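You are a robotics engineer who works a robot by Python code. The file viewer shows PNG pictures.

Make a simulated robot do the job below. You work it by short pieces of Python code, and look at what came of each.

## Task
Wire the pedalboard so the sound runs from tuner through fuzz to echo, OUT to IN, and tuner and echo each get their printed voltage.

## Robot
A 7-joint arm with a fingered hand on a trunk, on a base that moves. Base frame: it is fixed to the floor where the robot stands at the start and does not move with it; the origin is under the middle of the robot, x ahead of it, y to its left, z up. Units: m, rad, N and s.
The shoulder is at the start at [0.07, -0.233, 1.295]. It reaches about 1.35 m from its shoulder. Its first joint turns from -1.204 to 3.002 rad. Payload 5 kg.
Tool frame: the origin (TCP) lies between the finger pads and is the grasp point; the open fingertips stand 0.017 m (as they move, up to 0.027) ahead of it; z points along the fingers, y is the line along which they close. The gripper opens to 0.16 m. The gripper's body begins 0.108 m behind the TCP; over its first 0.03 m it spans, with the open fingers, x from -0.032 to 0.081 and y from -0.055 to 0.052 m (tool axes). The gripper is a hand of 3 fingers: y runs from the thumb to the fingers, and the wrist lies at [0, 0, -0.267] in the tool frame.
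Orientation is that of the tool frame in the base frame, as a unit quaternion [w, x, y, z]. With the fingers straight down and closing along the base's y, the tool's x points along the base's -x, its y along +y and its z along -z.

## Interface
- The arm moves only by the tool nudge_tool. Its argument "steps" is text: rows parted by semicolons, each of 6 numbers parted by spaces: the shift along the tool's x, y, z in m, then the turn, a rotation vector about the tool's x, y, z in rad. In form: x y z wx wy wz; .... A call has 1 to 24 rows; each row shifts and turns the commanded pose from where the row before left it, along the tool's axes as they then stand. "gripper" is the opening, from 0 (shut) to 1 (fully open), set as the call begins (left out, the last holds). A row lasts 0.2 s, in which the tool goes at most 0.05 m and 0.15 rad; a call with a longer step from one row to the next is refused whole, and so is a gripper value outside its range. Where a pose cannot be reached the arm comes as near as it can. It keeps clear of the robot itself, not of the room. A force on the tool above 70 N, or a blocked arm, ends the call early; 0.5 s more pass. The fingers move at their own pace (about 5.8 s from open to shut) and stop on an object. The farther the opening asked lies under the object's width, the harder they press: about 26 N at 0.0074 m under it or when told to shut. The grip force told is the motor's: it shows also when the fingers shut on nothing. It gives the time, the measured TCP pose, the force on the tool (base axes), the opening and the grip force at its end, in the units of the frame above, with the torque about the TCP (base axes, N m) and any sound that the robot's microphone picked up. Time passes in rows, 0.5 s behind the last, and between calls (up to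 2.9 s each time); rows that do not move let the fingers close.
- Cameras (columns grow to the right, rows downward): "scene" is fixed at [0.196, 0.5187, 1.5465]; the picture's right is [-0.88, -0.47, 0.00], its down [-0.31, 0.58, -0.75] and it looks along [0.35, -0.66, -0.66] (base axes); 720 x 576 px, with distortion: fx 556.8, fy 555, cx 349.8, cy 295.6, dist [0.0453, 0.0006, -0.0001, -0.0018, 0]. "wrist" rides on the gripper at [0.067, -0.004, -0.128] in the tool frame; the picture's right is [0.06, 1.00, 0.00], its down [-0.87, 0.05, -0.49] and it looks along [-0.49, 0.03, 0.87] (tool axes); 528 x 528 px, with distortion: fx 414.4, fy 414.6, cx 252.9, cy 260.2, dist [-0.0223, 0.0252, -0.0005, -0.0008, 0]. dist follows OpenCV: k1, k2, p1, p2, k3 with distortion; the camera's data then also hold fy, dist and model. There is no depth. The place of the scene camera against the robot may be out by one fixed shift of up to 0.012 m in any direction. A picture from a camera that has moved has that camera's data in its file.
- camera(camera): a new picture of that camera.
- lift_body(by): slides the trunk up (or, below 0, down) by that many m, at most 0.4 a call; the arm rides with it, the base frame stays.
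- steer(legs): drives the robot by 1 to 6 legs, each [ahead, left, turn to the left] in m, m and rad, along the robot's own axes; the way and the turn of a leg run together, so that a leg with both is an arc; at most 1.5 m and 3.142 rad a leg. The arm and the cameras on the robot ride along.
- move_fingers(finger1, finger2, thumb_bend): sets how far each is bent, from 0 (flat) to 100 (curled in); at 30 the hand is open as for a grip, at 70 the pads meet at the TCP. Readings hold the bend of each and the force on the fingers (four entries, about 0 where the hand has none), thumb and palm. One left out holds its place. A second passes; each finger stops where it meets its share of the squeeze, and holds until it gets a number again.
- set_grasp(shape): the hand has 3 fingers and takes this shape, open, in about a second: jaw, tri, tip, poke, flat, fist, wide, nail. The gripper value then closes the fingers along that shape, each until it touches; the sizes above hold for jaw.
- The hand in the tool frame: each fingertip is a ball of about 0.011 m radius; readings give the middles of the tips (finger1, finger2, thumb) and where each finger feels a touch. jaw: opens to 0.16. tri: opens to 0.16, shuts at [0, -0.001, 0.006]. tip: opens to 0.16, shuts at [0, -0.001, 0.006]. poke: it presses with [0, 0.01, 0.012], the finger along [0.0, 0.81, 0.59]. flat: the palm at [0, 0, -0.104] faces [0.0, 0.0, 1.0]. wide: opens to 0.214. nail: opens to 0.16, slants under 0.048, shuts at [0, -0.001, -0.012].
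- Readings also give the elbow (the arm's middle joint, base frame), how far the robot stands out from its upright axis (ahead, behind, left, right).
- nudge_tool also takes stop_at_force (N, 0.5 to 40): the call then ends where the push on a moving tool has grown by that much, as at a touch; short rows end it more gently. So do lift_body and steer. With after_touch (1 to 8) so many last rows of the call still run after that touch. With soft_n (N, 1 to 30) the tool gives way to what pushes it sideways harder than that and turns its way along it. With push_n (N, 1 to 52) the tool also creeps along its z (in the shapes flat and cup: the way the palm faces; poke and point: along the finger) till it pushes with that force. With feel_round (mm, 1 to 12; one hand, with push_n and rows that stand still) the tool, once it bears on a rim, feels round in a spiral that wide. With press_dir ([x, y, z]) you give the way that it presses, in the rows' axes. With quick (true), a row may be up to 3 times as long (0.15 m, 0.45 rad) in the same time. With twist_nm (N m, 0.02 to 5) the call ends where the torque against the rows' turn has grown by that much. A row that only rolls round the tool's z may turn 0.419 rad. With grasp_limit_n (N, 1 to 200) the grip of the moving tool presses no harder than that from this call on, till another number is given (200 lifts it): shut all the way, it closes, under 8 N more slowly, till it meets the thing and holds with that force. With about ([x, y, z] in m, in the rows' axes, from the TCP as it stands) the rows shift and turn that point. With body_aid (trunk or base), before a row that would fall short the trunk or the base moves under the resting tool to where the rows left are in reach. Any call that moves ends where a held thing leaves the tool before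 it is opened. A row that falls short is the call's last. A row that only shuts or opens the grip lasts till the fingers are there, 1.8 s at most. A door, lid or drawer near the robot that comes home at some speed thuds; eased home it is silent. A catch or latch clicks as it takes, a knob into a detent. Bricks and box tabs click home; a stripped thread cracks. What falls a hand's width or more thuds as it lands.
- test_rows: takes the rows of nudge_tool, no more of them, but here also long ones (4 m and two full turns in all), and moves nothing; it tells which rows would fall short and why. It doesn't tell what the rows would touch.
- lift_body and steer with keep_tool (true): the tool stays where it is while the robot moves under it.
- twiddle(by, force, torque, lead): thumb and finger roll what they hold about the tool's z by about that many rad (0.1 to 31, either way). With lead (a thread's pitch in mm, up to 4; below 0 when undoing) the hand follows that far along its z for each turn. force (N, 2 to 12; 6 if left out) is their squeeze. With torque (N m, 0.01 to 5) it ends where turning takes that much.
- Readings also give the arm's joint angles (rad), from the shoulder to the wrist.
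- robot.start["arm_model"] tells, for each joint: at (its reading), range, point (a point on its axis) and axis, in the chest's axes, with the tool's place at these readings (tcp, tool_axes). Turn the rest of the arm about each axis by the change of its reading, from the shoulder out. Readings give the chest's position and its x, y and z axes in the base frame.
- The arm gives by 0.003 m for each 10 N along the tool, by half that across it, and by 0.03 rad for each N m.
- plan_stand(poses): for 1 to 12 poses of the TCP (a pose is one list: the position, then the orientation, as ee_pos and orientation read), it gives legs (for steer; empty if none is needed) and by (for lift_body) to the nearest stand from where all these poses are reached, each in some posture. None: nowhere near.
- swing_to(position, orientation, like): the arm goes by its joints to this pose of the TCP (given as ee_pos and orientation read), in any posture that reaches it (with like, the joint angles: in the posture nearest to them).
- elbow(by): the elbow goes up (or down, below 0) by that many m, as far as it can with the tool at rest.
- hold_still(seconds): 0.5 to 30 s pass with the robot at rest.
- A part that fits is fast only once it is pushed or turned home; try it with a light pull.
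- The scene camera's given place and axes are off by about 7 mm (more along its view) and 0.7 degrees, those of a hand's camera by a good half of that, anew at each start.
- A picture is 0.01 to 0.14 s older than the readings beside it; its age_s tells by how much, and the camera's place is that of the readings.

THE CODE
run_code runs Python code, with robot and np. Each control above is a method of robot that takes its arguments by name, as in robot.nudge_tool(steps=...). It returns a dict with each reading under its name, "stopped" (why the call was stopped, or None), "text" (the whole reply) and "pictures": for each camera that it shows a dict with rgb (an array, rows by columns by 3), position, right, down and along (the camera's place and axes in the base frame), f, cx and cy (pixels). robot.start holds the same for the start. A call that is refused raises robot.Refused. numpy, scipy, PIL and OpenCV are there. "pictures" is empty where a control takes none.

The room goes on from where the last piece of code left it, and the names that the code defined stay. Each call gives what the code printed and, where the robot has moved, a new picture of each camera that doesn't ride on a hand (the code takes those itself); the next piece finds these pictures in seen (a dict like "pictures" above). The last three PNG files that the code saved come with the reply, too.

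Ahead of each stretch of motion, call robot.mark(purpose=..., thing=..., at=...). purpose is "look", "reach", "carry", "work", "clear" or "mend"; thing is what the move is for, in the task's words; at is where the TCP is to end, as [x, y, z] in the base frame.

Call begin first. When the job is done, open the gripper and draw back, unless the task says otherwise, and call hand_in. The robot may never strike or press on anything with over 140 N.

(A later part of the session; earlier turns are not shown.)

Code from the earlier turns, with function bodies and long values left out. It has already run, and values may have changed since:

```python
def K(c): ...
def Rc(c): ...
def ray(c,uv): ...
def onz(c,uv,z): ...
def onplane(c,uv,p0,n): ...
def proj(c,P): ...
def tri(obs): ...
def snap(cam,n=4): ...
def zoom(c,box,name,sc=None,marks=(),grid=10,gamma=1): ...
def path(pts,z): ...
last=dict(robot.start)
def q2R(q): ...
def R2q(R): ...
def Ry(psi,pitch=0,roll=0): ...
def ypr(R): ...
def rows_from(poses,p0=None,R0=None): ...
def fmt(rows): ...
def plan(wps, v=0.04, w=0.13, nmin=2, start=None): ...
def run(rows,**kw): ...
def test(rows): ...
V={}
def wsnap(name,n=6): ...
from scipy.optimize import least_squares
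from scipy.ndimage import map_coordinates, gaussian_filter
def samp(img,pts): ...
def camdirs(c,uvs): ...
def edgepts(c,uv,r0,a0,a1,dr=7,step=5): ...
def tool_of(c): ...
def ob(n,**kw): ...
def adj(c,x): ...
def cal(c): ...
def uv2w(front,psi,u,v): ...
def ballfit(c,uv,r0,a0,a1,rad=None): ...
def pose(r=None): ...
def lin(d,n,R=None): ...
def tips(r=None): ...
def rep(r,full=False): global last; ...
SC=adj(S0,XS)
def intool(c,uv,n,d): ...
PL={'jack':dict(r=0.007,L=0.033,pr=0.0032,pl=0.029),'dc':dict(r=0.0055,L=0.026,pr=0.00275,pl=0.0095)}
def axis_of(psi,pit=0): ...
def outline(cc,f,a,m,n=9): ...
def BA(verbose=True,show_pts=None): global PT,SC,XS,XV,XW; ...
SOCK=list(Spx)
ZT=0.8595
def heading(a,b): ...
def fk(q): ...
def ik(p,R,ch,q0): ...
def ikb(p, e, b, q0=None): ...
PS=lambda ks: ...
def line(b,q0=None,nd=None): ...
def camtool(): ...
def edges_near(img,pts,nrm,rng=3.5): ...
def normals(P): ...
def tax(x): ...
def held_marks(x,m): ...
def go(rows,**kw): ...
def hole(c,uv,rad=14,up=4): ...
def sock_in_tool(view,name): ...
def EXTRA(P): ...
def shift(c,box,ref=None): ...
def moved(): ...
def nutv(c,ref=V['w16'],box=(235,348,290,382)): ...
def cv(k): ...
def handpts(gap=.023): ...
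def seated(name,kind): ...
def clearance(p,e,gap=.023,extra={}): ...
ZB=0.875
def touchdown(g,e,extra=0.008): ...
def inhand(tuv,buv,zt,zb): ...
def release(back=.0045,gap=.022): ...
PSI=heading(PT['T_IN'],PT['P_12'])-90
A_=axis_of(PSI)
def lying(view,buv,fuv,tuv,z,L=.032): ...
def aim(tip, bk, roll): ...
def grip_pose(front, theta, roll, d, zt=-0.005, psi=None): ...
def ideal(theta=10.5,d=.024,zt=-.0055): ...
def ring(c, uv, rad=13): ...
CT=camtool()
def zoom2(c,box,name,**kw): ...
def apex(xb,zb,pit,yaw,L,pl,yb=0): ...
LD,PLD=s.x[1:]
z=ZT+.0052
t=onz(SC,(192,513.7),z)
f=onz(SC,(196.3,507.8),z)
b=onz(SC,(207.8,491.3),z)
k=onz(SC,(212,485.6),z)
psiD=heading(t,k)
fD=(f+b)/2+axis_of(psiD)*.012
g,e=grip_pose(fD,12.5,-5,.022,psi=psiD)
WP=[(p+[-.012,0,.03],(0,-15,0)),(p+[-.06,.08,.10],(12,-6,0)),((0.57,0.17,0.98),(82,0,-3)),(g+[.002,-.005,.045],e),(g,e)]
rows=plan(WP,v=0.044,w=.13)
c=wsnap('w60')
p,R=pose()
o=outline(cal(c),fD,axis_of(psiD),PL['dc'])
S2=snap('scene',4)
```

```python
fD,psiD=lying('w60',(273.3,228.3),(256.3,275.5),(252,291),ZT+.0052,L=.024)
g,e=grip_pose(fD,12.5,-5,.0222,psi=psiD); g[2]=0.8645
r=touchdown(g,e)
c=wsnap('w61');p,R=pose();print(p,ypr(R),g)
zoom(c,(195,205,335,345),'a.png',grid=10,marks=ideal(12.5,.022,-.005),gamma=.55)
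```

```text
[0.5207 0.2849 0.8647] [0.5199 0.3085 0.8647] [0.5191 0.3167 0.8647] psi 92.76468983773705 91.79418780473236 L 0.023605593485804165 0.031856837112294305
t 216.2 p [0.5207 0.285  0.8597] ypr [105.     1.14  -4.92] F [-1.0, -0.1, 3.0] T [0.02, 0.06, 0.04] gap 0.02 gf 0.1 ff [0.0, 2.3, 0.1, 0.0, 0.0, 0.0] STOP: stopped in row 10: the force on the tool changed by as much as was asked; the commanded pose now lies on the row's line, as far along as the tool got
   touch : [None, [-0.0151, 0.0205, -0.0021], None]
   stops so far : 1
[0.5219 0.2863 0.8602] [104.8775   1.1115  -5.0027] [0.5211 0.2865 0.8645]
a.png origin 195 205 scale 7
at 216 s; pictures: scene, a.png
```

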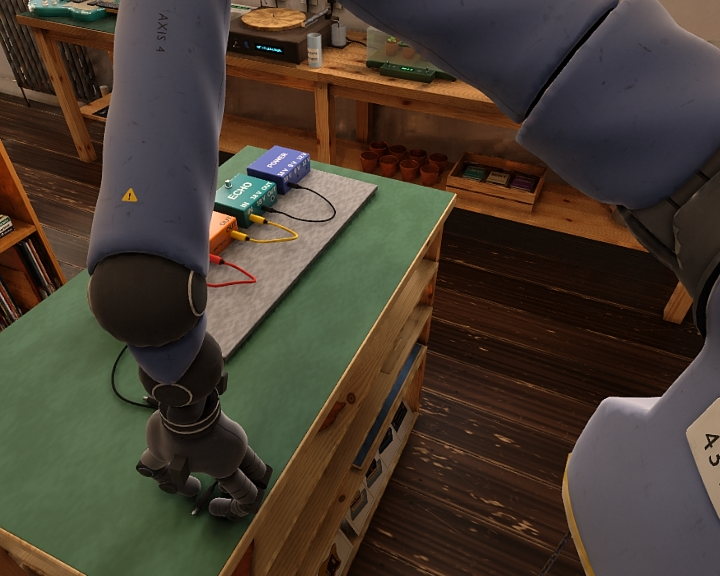

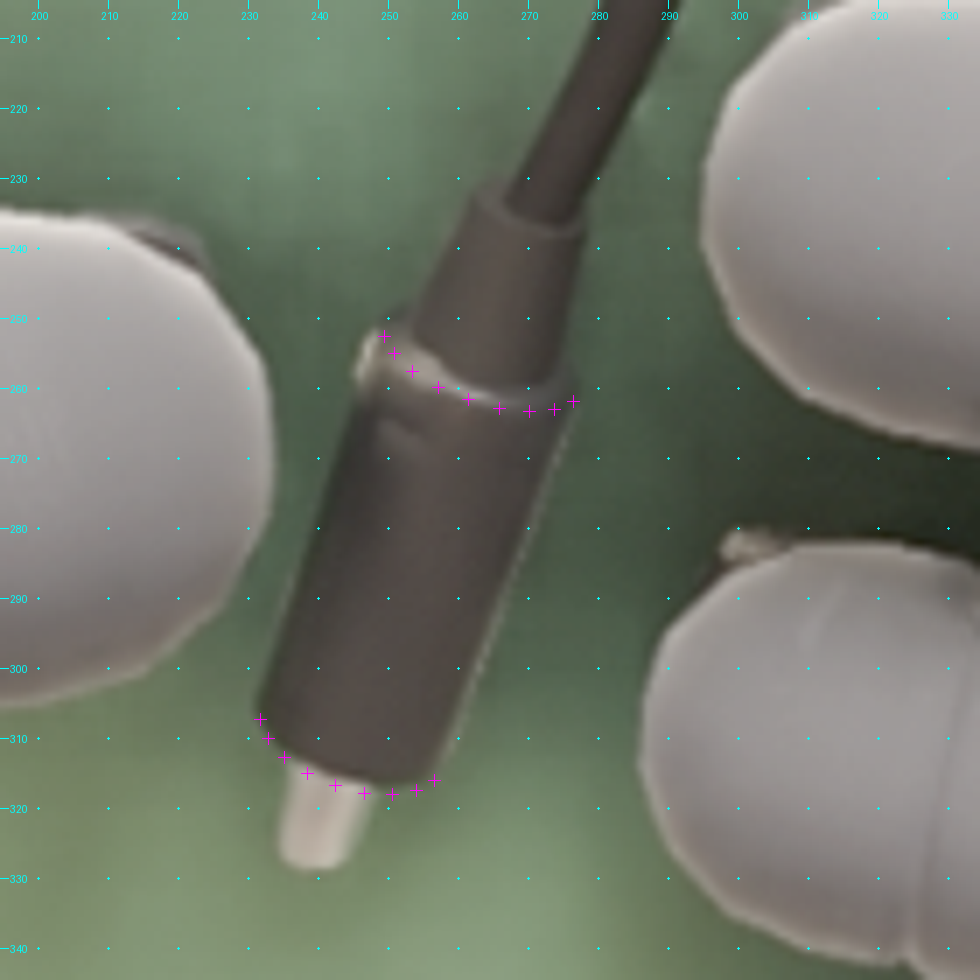

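```python
r=run(np.zeros((4,6)),gripper=0,grasp_limit_n=7,push_n=3); tips()
c=wsnap('w62');p,R=pose();print(p,ypr(R))
zoom(c,(195,205,335,345),'a.png',grid=10,marks=ideal(12.5,.022,-.005),gamma=.55)
```

```text
t 218.4 p [0.5213 0.2852 0.8595] ypr [104.99   1.16  -5.08] F [-0.7, 0.3, 2.0] T [0.04, 0.04, -0.03] gap 0.0017 gf 5.3 ff [1.1, 2.9, 0.1, 0.0, 4.8, 0.0] STOP: 
   mean force : [-0.33, -0.58, 2.56]
   touch : [[0.0105, 0.001, -0.0068], [-0.0149, 0.005, -0.0066], [0.0004, -0.006, -0.0081]]
   stops so far : 1
tips [[0.0152, 0.0079, -0.0103], [-0.0153, 0.0126, -0.0117], [0.0, -0.0147, -0.013]] bend [75.0, 74.0, 60.0]
[0.5212 0.2857 0.8585] [104.903    1.1537  -4.9296]
a.png origin 195 205 scale 7
at 219 s; pictures: scene, a.png
```

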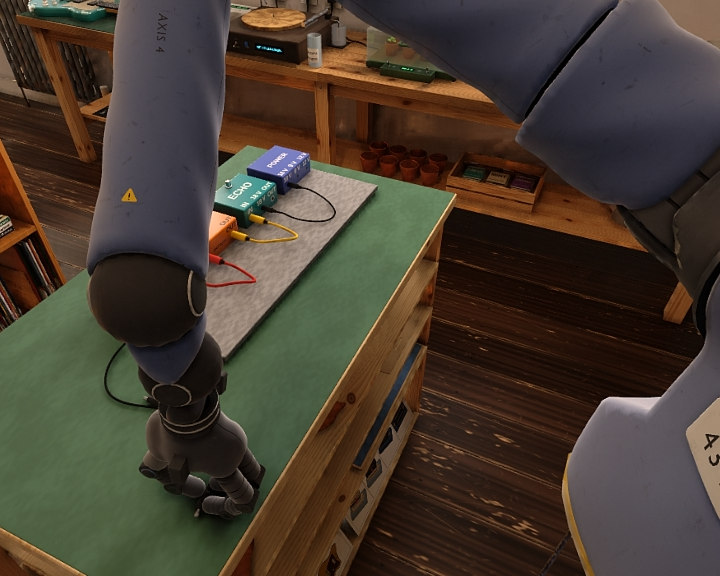

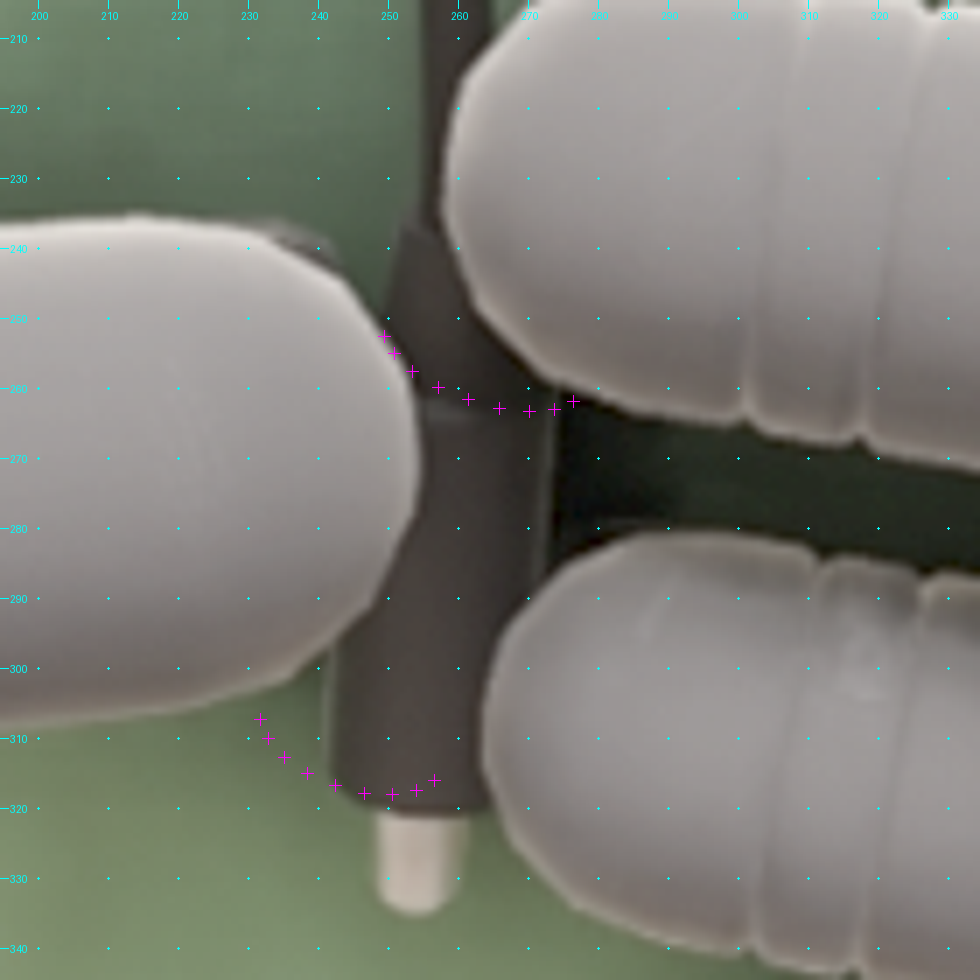

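```python
p,R=pose()
robot.mark(purpose='carry',thing='long power lead to power 12 V',at=[0.75,-0.445,0.892])
rows=np.vstack([lin([0,0,d],1,R) for d in (.004,.008,.008,.012)]+[plan([((0.535,0.255,1.0),(98,0,-3)),((0.58,0.14,1.16),(65,0,0)),((0.60,-0.06,1.20),(15,0,0))],v=0.032,w=.11,start=(p+[0,0,.032],R))])
print(len(rows)); r=go(rows)
```

```text
24
t 228.3 p [ 0.6011 -0.0605  1.2005] ypr [15.17  0.34  0.05] F [0.3, -0.6, -0.2] T [0.01, 0.02, 0.02] gap 0.0007 gf 6.8 ff [0.9, 3.2, 0.0, 0.0, 5.8, 0.0] STOP: 
   touch : [[0.0083, 0.0, -0.0069], [-0.0167, 0.0029, -0.0048], [-0.0035, -0.0064, -0.0051]]
   stops so far : 1
at 229 s; pictures: scene
```

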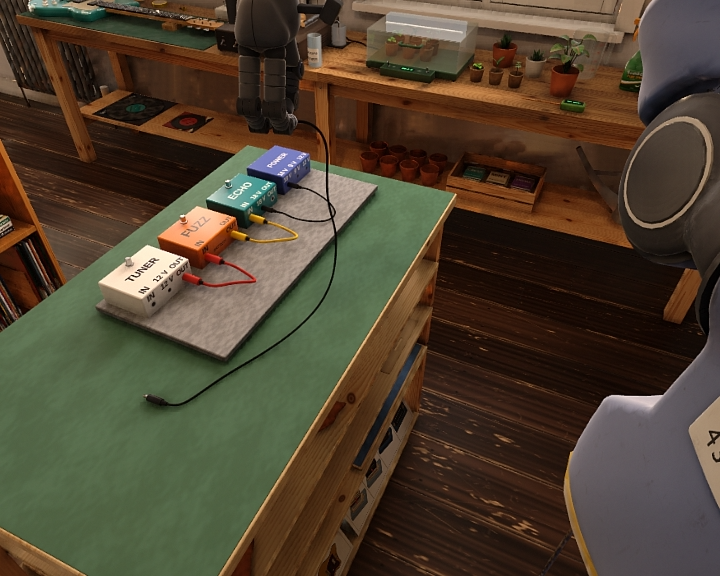

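```python
c=wsnap('w63',8);p,R=pose();print(p,ypr(R))
zoom2(c,(220,220,295,345),'a.png',grid=5,sc=9,pc=70,gamma=.7)
```

```text
[ 0.6014 -0.0601  1.2001] [15.0584  0.3023 -0.0107]
a.png origin 220 220 scale 9
at 229 s; pictures: a.png
```

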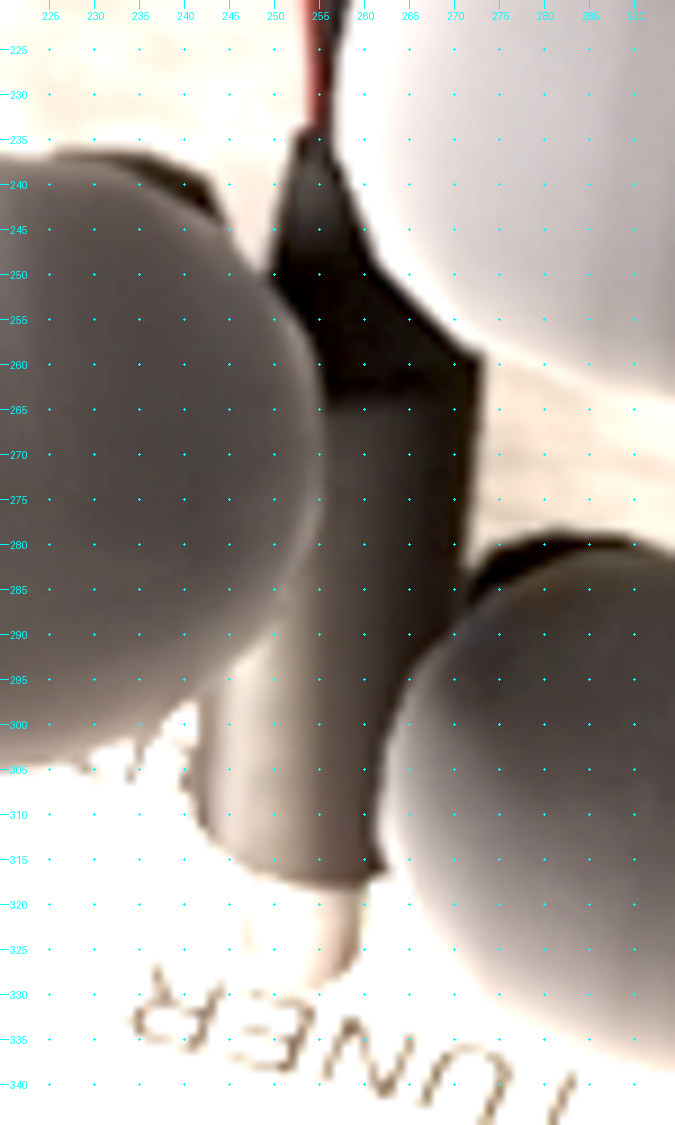

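```python
def fitdc(m,zb,tu,bu):
    s=least_squares(lambda x:apex(x[0],zb,x[1],0,LD,PLD)[0]-m,[0,0.],x_scale=[.001,1]); t=apex(s.x[0],zb,s.x[1],0,LD,PLD)[1]
    tv=proj(CT,t)[0,1]; bv=proj(CT,[s.x[0],0,zb])[0,1]; print('fit',s.x,s.fun.round(2))
    return inhand((tu,tv),(bu,bv),t[2],zb)
fitdc([264.3,321.3,335],-.0058,254,258.7)
tip,bk,th,pi=fitdc([264.5,318,330.5],-.0058,253,258.5)
e=aim(tip,bk,0); tgt=PT['P_12']-A_*0.028+[0,0,0.002]-Ry(*e)@tip; print(tgt,e,clearance(tgt+A_*.0378,e,0))
rows=plan([((0.60,-0.25,1.09),(-8,0,0)),((0.63,-0.41,0.96),(-15,-3,0)),((0.70,-0.447,0.91),(-4,e[1],0)),(tgt,e)],v=0.032,w=.1)
robot.mark(purpose='carry',thing='long power lead to power 12 V',at=list(tgt))
print(len(rows)); r=go(rows)
```

```text
fit [ 0.0016 -2.0455] [ 0.16 -0.51  0.34]
tip [-0.0326 -0.0009 -0.0046] back [ 0.0015 -0.0015 -0.0058] len 0.0341 yaw -0.99 pitch -2.05
fit [ 0.0019 -6.1621] [ 0.09 -0.3   0.2 ]
tip [-0.0322 -0.0013 -0.0021] back [ 0.0018 -0.0016 -0.0058] len 0.0342 yaw -0.41 pitch -6.16
[ 0.7529 -0.4447  0.8896] (np.float64(0.7008650703885203), np.float64(-6.164604230614284), 0) power -1.9(f20)
20
t 234.3 p [ 0.7583 -0.4453  0.8898] ypr [ 0.9  -6.31  0.29] F [0.4, -0.2, -0.4] T [0.03, 0.0, -0.01] gap 0.0007 gf 6.5 ff [1.3, 3.0, 0.0, 0.1, 6.0, 0.0] STOP: 
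   touch : [[0.0092, 0.0015, -0.0045], [-0.0173, 0.0034, -0.0049], [-0.0027, -0.0057, -0.0049]]
   stops so far : 1
at 234 s; pictures: scene
```

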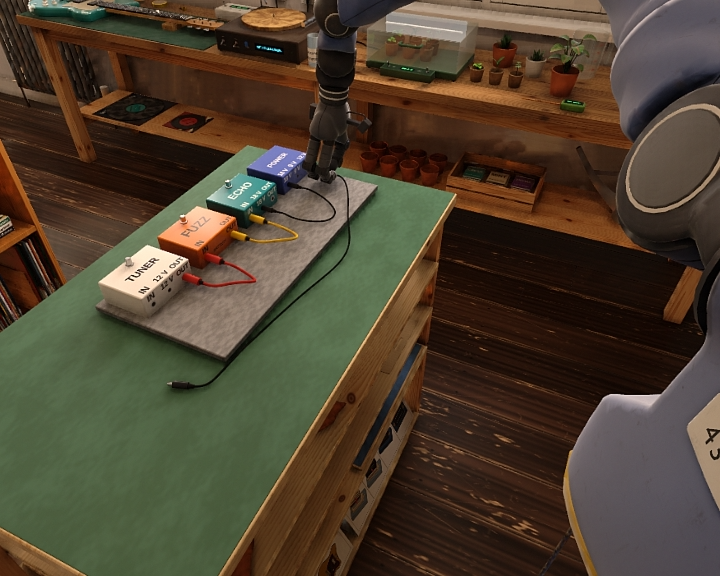

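```python
c=wsnap('w64',8);p,R=pose();print(p,ypr(R))
zoom(c,(0,0,528,528),'b.png',grid=50,marks=proj(cal(c),[PT[k] for k in SOCK]),gamma=.8)
zoom2(c,(220,220,295,345),'a.png',grid=5,sc=9,pc=90,gamma=.7)
```

```text
[ 0.7577 -0.4448  0.8895] [ 0.767  -6.1034  0.0779]
b.png origin 0 0 scale 2
a.png origin 220 220 scale 9
at 234 s; pictures: b.png, a.png
```

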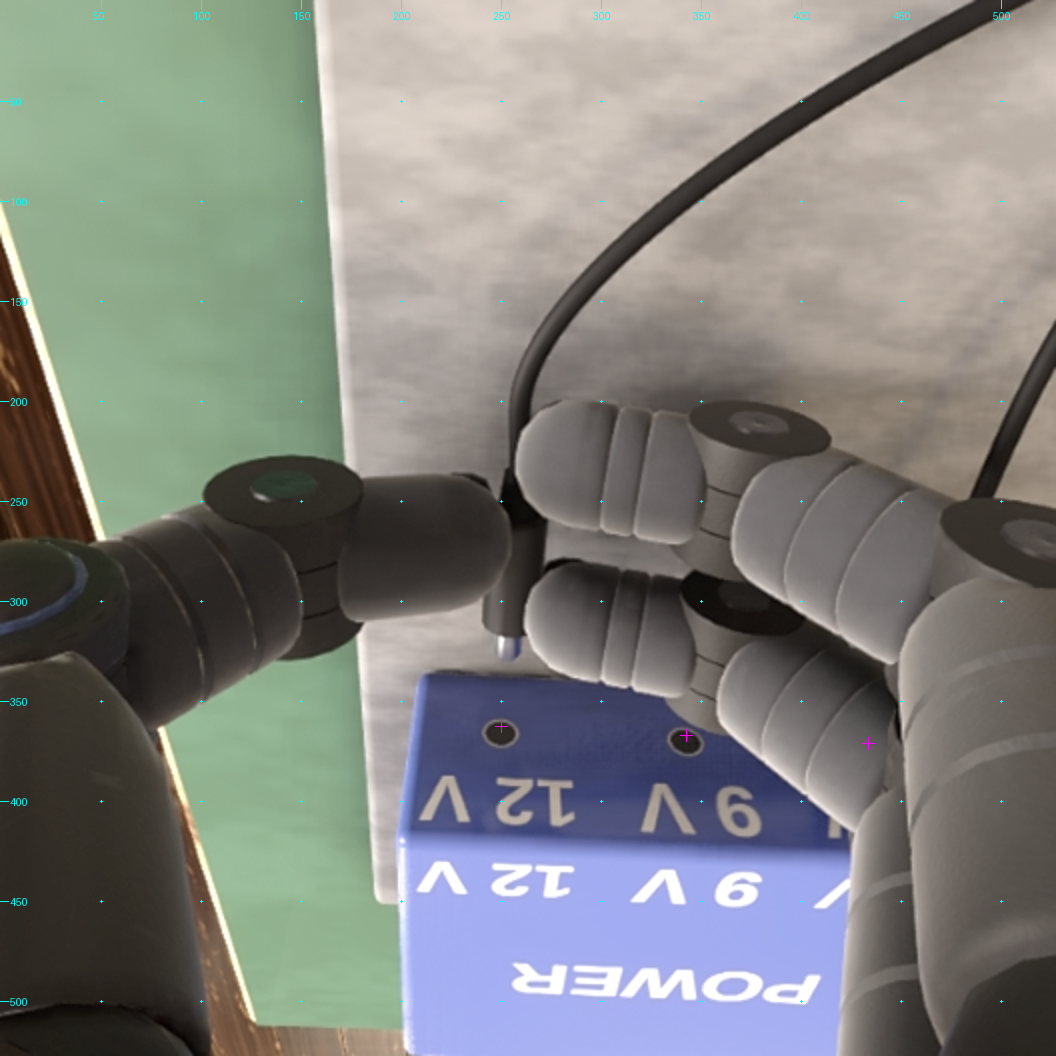

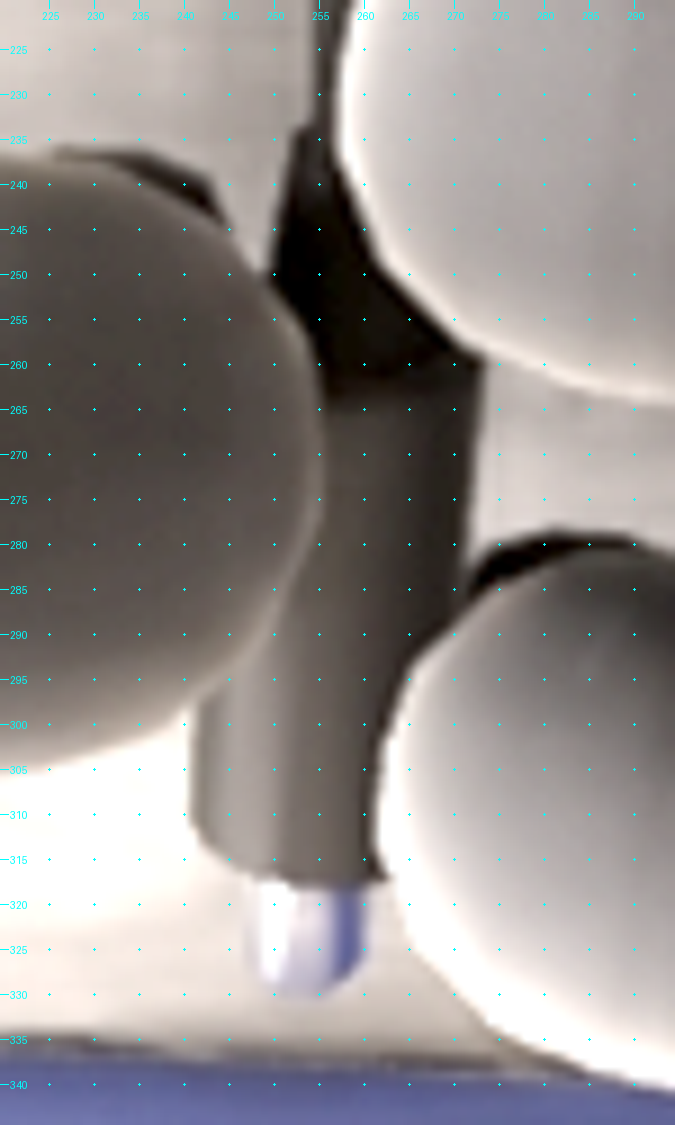

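```python
for k,uv in dict(P_12=(250,366.5),P_9=(342,370.5)).items():
    h,s=ring(V['w64'],uv,11); print(k,h,s); ob(k,w64=tuple(h)+(.25,))
BA(False,show_pts=lambda n:n in ('P_12',)); CT=camtool()
tip,bk,th,pi=fitdc([264.5,318,330.3],-.0056,253.3,258.5)
s=sock_in_tool('w64','P_12'); p,R=pose(); print(XV['w64'],R@(s-tip))
e=aim(tip,bk,0); mouth=p+R@s-Ry(*e)@tip
r=go(plan([(mouth-A_*.012,e),(mouth-A_*.004,e)],v=0.007),grasp_limit_n=13)
c=wsnap('w65',10);p,R=pose();print(p,ypr(R),'depth',(p-mouth)@A_,mouth)
a=(tip-bk)/np.linalg.norm(tip-bk); print(proj(CT,[tip,tip+a*.004]))
zoom(c,(215,255,395,405),'a.png',grid=10,marks=proj(CT,[tip,tip+a*.004]),gamma=.6)
zoom2(c,(220,255,290,375),'b.png',grid=5,sc=9)
```

```text
P_12 [249.8265 366.2538] (11.3, 14.6)
P_9 [342.2922 370.4353] (10.8, 15.2)
XW [-0.0023 -0.0017 -0.0051 -0.0032  0.0084  0.0049] [0.0005 0.0005 0.001  0.0024 0.0022 0.0021]
XS [ 0.0046  0.0118  0.0059  0.0148  0.0017 -0.0005] [0.0047 0.0038 0.0026 0.0035 0.004  0.0028]
P_12 [ 0.8128 -0.445   0.8932] [0.0008 0.0006 0.001 ]
fit [ 0.0018 -6.2017] [ 0.12 -0.39  0.27]
tip [-0.0323 -0.0012 -0.0019] back [ 0.0016 -0.0015 -0.0056] len 0.0341 yaw -0.63 pitch -6.21
[ 0.0002 -0.0011  0.0002 -0.0003 -0.0001  0.    ] [ 0.024   0.0004 -0.0007]
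t 235.4 p [ 0.7757 -0.4429  0.8891] ypr [ 0.47 -6.31 -0.26] F [-0.1, 0.5, -0.2] T [0.02, 0.0, 0.0] gap 0.0 gf 13.2 ff [2.9, 6.3, 0.0, 0.0, 11.8, 0.0] STOP: 
   touch : [[0.0094, 0.0014, -0.0042], [-0.0174, 0.0039, -0.0047], [-0.0043, -0.0062, -0.0041]]
   stops so far : 1
[ 0.7749 -0.4435  0.888 ] [ 0.3947 -6.2353 -0.1551] depth -0.006813731382338107 [ 0.7818 -0.4442  0.8887]
[[253.3    327.1705]
 [252.7717 334.3539]]
a.png origin 215 255 scale 6
b.png origin 220 255 scale 9
at 235 s; pictures: scene, a.png, b.png
```

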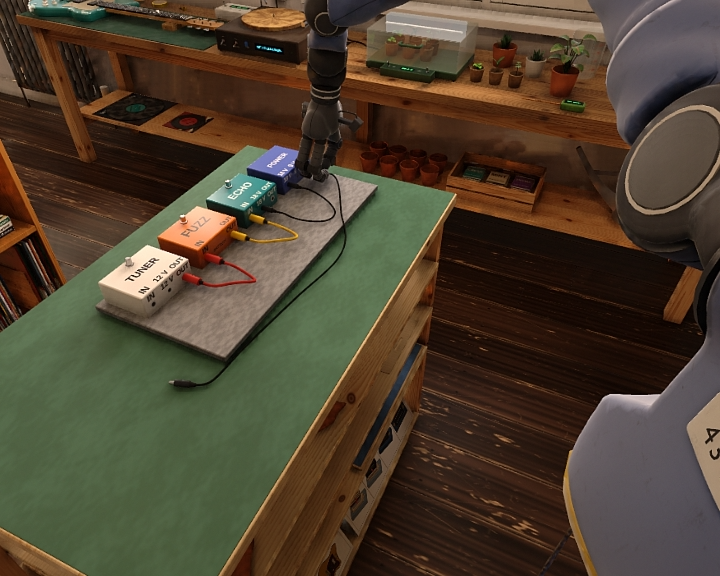

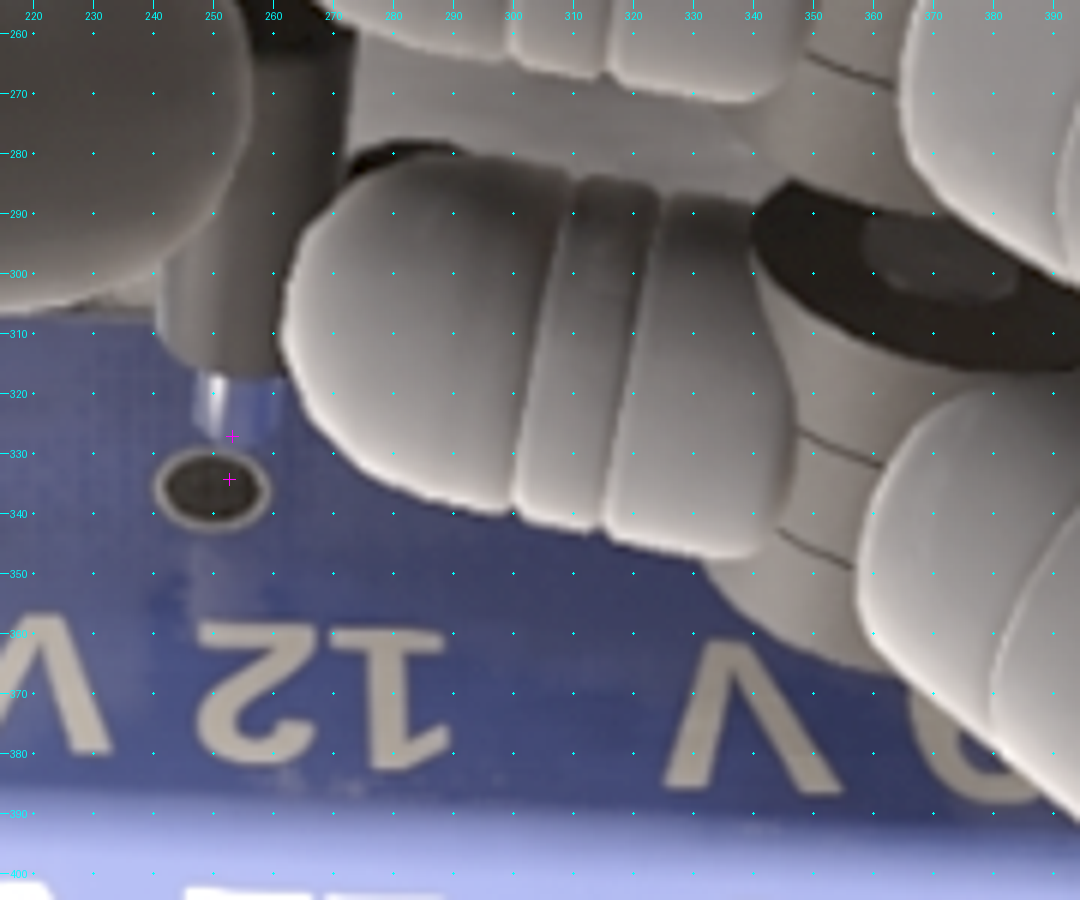

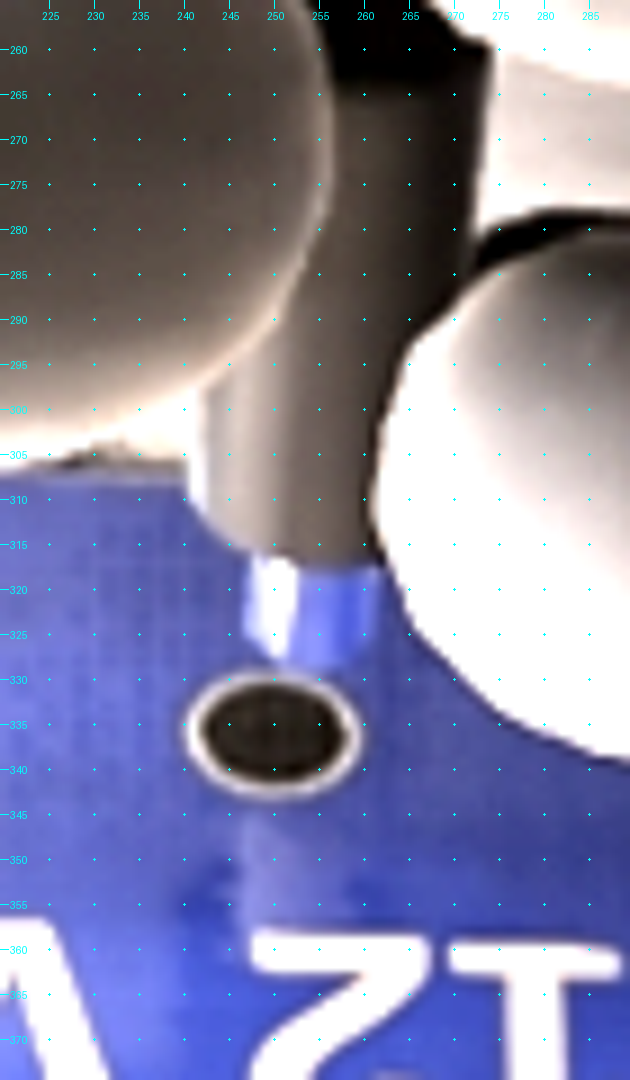

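```python
def face_align(view,ref,name,boxes,huv):
    Cr=cv(ref); G=lambda c:gaussian_filter(c['rgb'].astype(float)[...,:2].mean(2),.8)
    I=G(V[view]); J=G(V[ref]); n=axis_of(PSI); P0=PT[name]
    sets=[np.array([(u,v) for u in range(b[0],b[2]) for v in range(b[1],b[3])],float) for b in boxes]
    C0=cal(V[view]); o,d=ray(C0,huv); off=P0-(o+d*((P0-o)@d)); x0=np.r_[Rc(C0)@off,0,0,0]
    Ds=[camdirs(C0,s) for s in sets]
    def res(x):
        C=adj(C0,x); out=[]
        for s,D in zip(sets,Ds):
            Dw=D@Rc(C); X=C['position']+Dw*(((P0-C['position'])@n)/(Dw@n))[:,None]; uv=proj(Cr,X)
            a=I[s[:,1].astype(int),s[:,0].astype(int)]; b=map_coordinates(J,[uv[:,1],uv[:,0]],order=1)
            out.append(((a-a.mean())/a.std()-(b-b.mean())/b.std()))
        return np.r_[np.concatenate(out),x[3:]/.002]
    s=least_squares(res,x0,x_scale=.001,diff_step=None,jac='3-point'); C=adj(C0,s.x); print('align',s.x,np.sqrt(np.mean(s.fun**2)).round(3),proj(C,P0))
    return CT['position']+Rc(CT).T@(Rc(C)@(P0-C['position']))
s=face_align('w65','w64','P_12',[(210,353,295,386),(322,364,345,390),(236,330,264,346)],(249.9,336.1))
p,R=pose()
for zb in (-.005,-.0056):
    tip,bk,th,pi=fitdc([264.2,317.3,329.4],zb,253.8,259); print(s,R@(s-tip))
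# check of the method on the earlier socket
s57=face_align('w57','w53','P_18',[(212,342,280,366),(135,340,190,362)],(256.3,315.5)); t57=fitdc([268.7,312.5,319.5],-.0056,256.3,259.5)[0]; print('w57',V['w57']['R']@(s57-t57))
```

```text
align [0.0005 0.0005 0.0005 0.0009 0.0003 0.    ] 0.231 [[249.8852 336.0095]]
fit [ 0.0015 -6.516 ] [ 0.13 -0.43  0.29]
tip [-0.0325 -0.001  -0.0011] back [ 0.0015 -0.0013 -0.005 ] len 0.0341 yaw -0.65 pitch -6.52
[-0.0375 -0.0022 -0.0012] [ 0.005  -0.0012  0.0006]
fit [ 0.0019 -6.7646] [ 0.12 -0.4   0.27]
tip [-0.0321 -0.001  -0.0016] back [ 0.0018 -0.0014 -0.0056] len 0.0341 yaw -0.66 pitch -6.77
[-0.0375 -0.0022 -0.0012] [ 0.0054 -0.0012  0.0002]
align [-0.0002  0.0009  0.0012  0.0004 -0.0003 -0.0002] 0.167 [[256.5513 315.6626]]
fit [  0.0009 -17.4598] [ 0.25 -0.93  0.67]
tip [-0.0317 -0.      0.0047] back [ 0.0008 -0.0011 -0.0056] len 0.0341 yaw -1.93 pitch -17.49
w57 [ 0.001   0.0002 -0.001 ]
at 235 s; pictures: none, as the robot has not moved
```

```python
mouth=p+[.0049,-.0012,.0007]
robot.mark(purpose='work',thing='push power plug into power 12 V',at=list(mouth+A_*.009))
rows=np.vstack([lin(A_*.003+[0,-.0013,.0007],3,R),lin(A_*.0064,8,R)])
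r=run(rows,stop_at_force=5)
c=wsnap('w66',8);p,R=pose();print(p,ypr(R),'depth',(p-mouth)@A_)
zoom2(c,(215,245,295,360),'b.png',grid=5,sc=9)
```

```text
t 237.9 p [ 0.7849 -0.4445  0.8892] ypr [ 0.59 -6.31 -0.26] F [-4.4, 0.3, 0.2] T [-0.02, -0.03, 0.01] gap 0.0 gf 13.1 ff [3.4, 7.6, 0.1, 0.0, 12.4, 0.0] STOP: 
   touch : [[0.0094, 0.0008, -0.0049], [-0.0174, 0.0043, -0.0032], [-0.0028, -0.006, -0.0042]]
   stops so far : 1
[ 0.7843 -0.4443  0.8876] [ 0.3654 -6.2601 -0.1768] depth 0.004461586028592041
b.png origin 215 245 scale 9
at 238 s; pictures: scene, b.png
```

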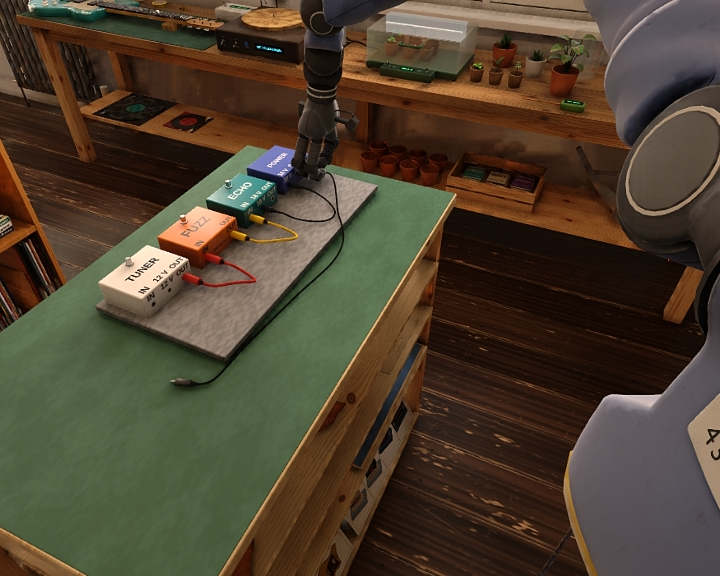

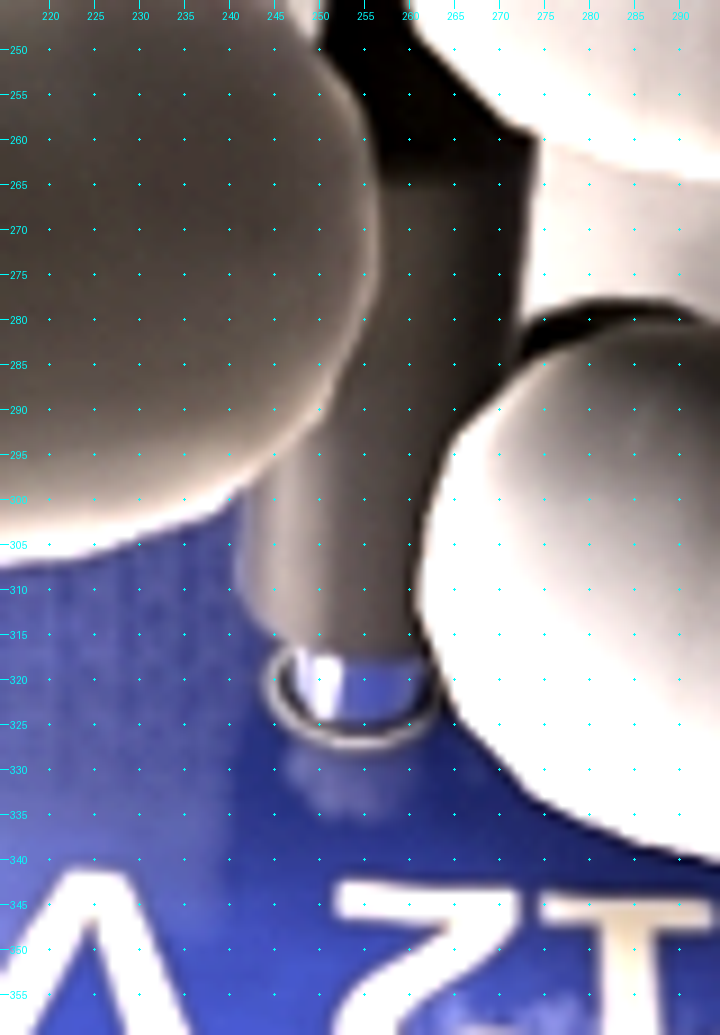

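```python
def push_turn(dist,n,dyaw=0,dpit=0,fr=np.array([-.023,-.001,-.002]),lat=(0,0,0)):
    p,R=pose(); e0=ypr(R); F=p+R@fr; ps=[]
    for i in range(1,n+1):
        k=min(1,i/(n*.6)); Rk=Ry(e0[0]+dyaw*k,e0[1]+dpit*k,e0[2]); ps.append((F+A_*dist*i/n+np.array(lat)*k-Rk@fr,Rk))
    return rows_from(ps,p,R)
r=run(push_turn(.0078,11,2.5,-1.5),stop_at_force=12)
c=wsnap('w67',8);p,R=pose();print(p,ypr(R),'depth',(p-mouth)@A_)
zoom2(c,(215,245,295,360),'b.png',grid=5,sc=9)
S2=snap('scene',6); zoom(S2,(150,340,250,410),'a.png',gamma=.7)
```

```text
t 240.4 p [ 0.7888 -0.4456  0.8877] ypr [ 3.1  -7.92  0.02] F [-10.8, -0.1, 1.2] T [-0.02, -0.08, 0.06] gap 0.0 gf 13.2 ff [5.5, 9.7, 0.0, 0.0, 13.0, 0.1] STOP: 
   touch : [[0.0105, 0.001, -0.0046], [-0.0198, 0.0054, -0.0052], [-0.0038, -0.0064, -0.0048]]
   heard : snap
   stops so far : 1
[ 0.7897 -0.4472  0.8875] [ 3.0824 -7.9615 -0.0562] depth 0.00980668176563445
b.png origin 215 245 scale 9
a.png origin 150 340 scale 11
at 240 s; pictures: scene, b.png, a.png
```

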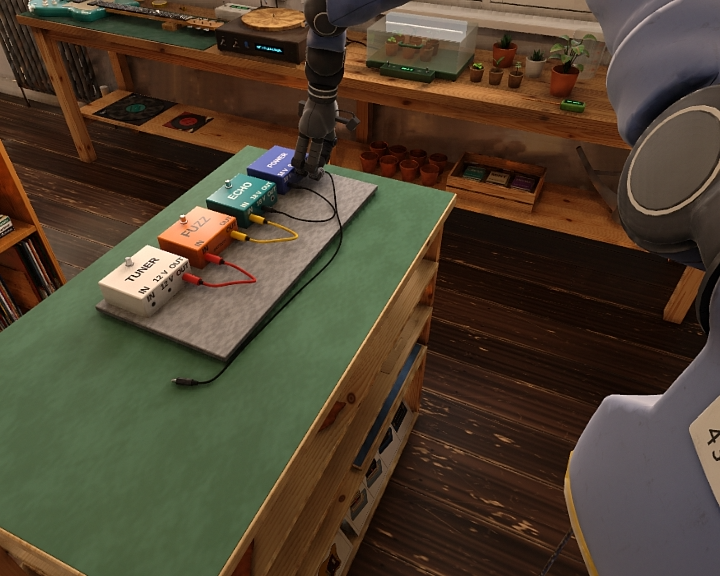

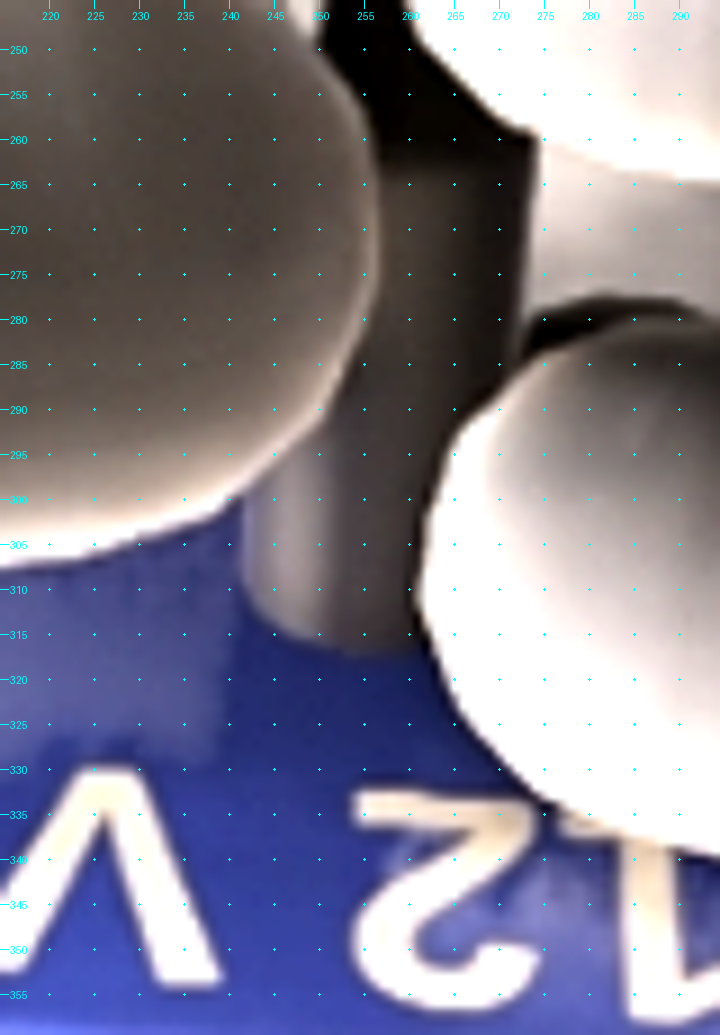

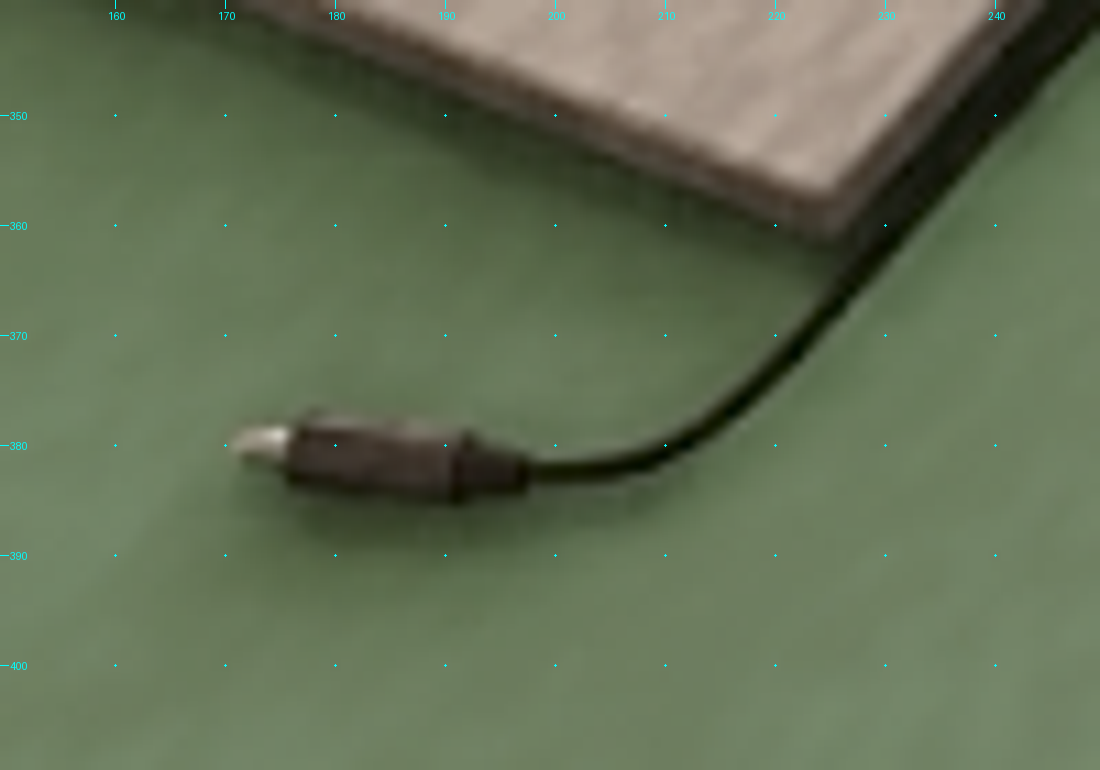

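```python
seated('P_12','dc')
z=ZT+.0052; t=onz(SC,(170.7,379.7),z); f=onz(SC,(176.3,380.3),z); b=onz(SC,(191.5,382),z); k=onz(SC,(197.5,382.5),z); psiD=heading(t,k); print(t,f,b,k,psiD, onz(SC,(225,357),ZB))
fD=(f+b)/2+axis_of(psiD)*.012
g,e=grip_pose(fD,12.5,-5,.022,psi=psiD); print(g,e,clearance(g,e,.02)); g[2]=0.885
p,R=pose()
WP=[(p+[-.008,0,.03],(3,-7,0)),(p+[-.04,.08,.09],(8,-3,0)),(g+[.012,-.08,.08],(e[0]-5,0,-4)),(g+[.001,-.005,.04],e),(g,e)]
test(plan(WP,v=0.042,w=.125))
run(lin(-A_*.0035,2,R))
robot.mark(purpose='clear',thing='power plug in power 12 V',at=list(p+[-.008,0,.03]))
run(np.zeros((1,6)),gripper=.019/.16)
robot.mark(purpose='reach',thing='long power lead, second plug',at=[g[0],g[1],0.860])
r=go(plan(WP,v=0.042,w=.125))
```

```text
[0.6874 0.1641 0.8647] [0.6791 0.1611 0.8647] [0.6565 0.1532 0.8647] [0.6479 0.1497 0.8647] 19.995204818052233 [0.6357 0.0957 0.875 ]
[0.6584 0.1535 0.8597] (np.float64(32.446873745363995), np.float64(1.1069291917031603), -5) board 11.7(th0)
19 every row is in reach
fingertips at the last pose, as now bent (base frame): [[0.645, 0.155, 0.898], [0.668, 0.174, 0.897], [0.669, 0.145, 0.901]]
t 241.0 p [ 0.7887 -0.4455  0.8878] ypr [ 3.22 -8.15  0.  ] F [-2.4, -0.1, -0.8] T [-0.05, -0.03, 0.03] gap 0.0 gf 13.3 ff [4.4, 8.0, 0.1, 0.1, 13.5, 0.0] STOP: 
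   touch : [[0.0092, 0.0014, -0.0055], [-0.0191, 0.0056, -0.0047], [-0.0038, -0.0064, -0.0049]]
   stops so far : 1
t 242.1 p [ 0.7888 -0.4457  0.8879] ypr [ 3.22 -8.03  0.  ] F [-0.4, -0.5, -1.1] T [0.04, -0.01, 0.01] gap 0.0194 gf 0.1 ff [0.0, 0.7, 0.0, 0.0, 0.0, 0.0] STOP: 
   mean force : [-2.05, -0.13, 0.03]
   touch : [None, [-0.0247, 0.0227, -0.0102], None]
   stops so far : 1
t 246.8 p [0.6567 0.1546 0.888 ] ypr [32.39  1.3  -4.88] F [-0.4, 0.0, -0.7] T [-0.04, -0.03, -0.03] gap 0.0194 gf 0.1 ff [0.0, 0.0, 0.0, 0.0, 0.1, 0.1] STOP: 
   stops so far : 1
at 247 s; pictures: scene
```

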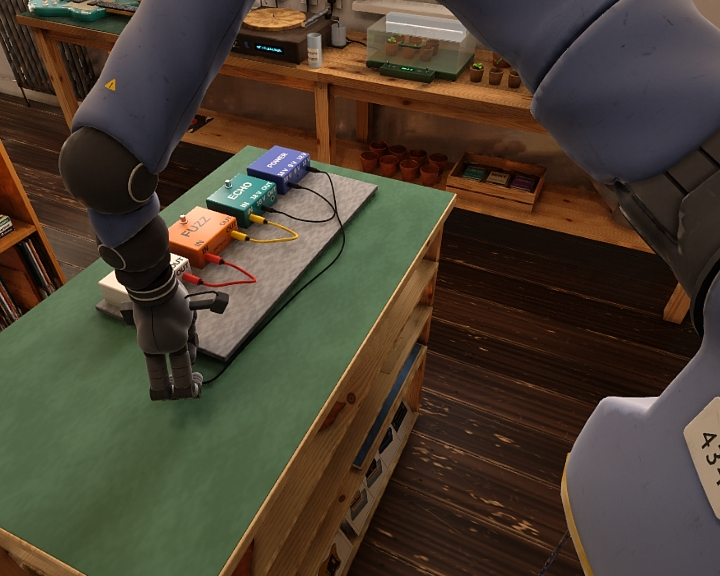

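```python
c=wsnap('w68');p,R=pose();print(p,ypr(R),g,last['joint angles'])
o=outline(cal(c),fD,axis_of(psiD),PL['dc'])
zoom(c,(190,180,330,320),'a.png',grid=10,marks=list(np.vstack([o['F'],o['B']])),gamma=.6)
S2=snap('scene',4);zoom(S2,(220,140,360,260),'c.png',gamma=.7)
```

```text
[0.6577 0.1534 0.887 ] [32.2663  1.3557 -4.9203] [0.6584 0.1535 0.885 ] [-0.853, 2.3, 0.417, 2.131, -0.946, 0.082, 1.044]
a.png origin 190 180 scale 7
c.png origin 220 140 scale 7
at 247 s; pictures: a.png, c.png
```

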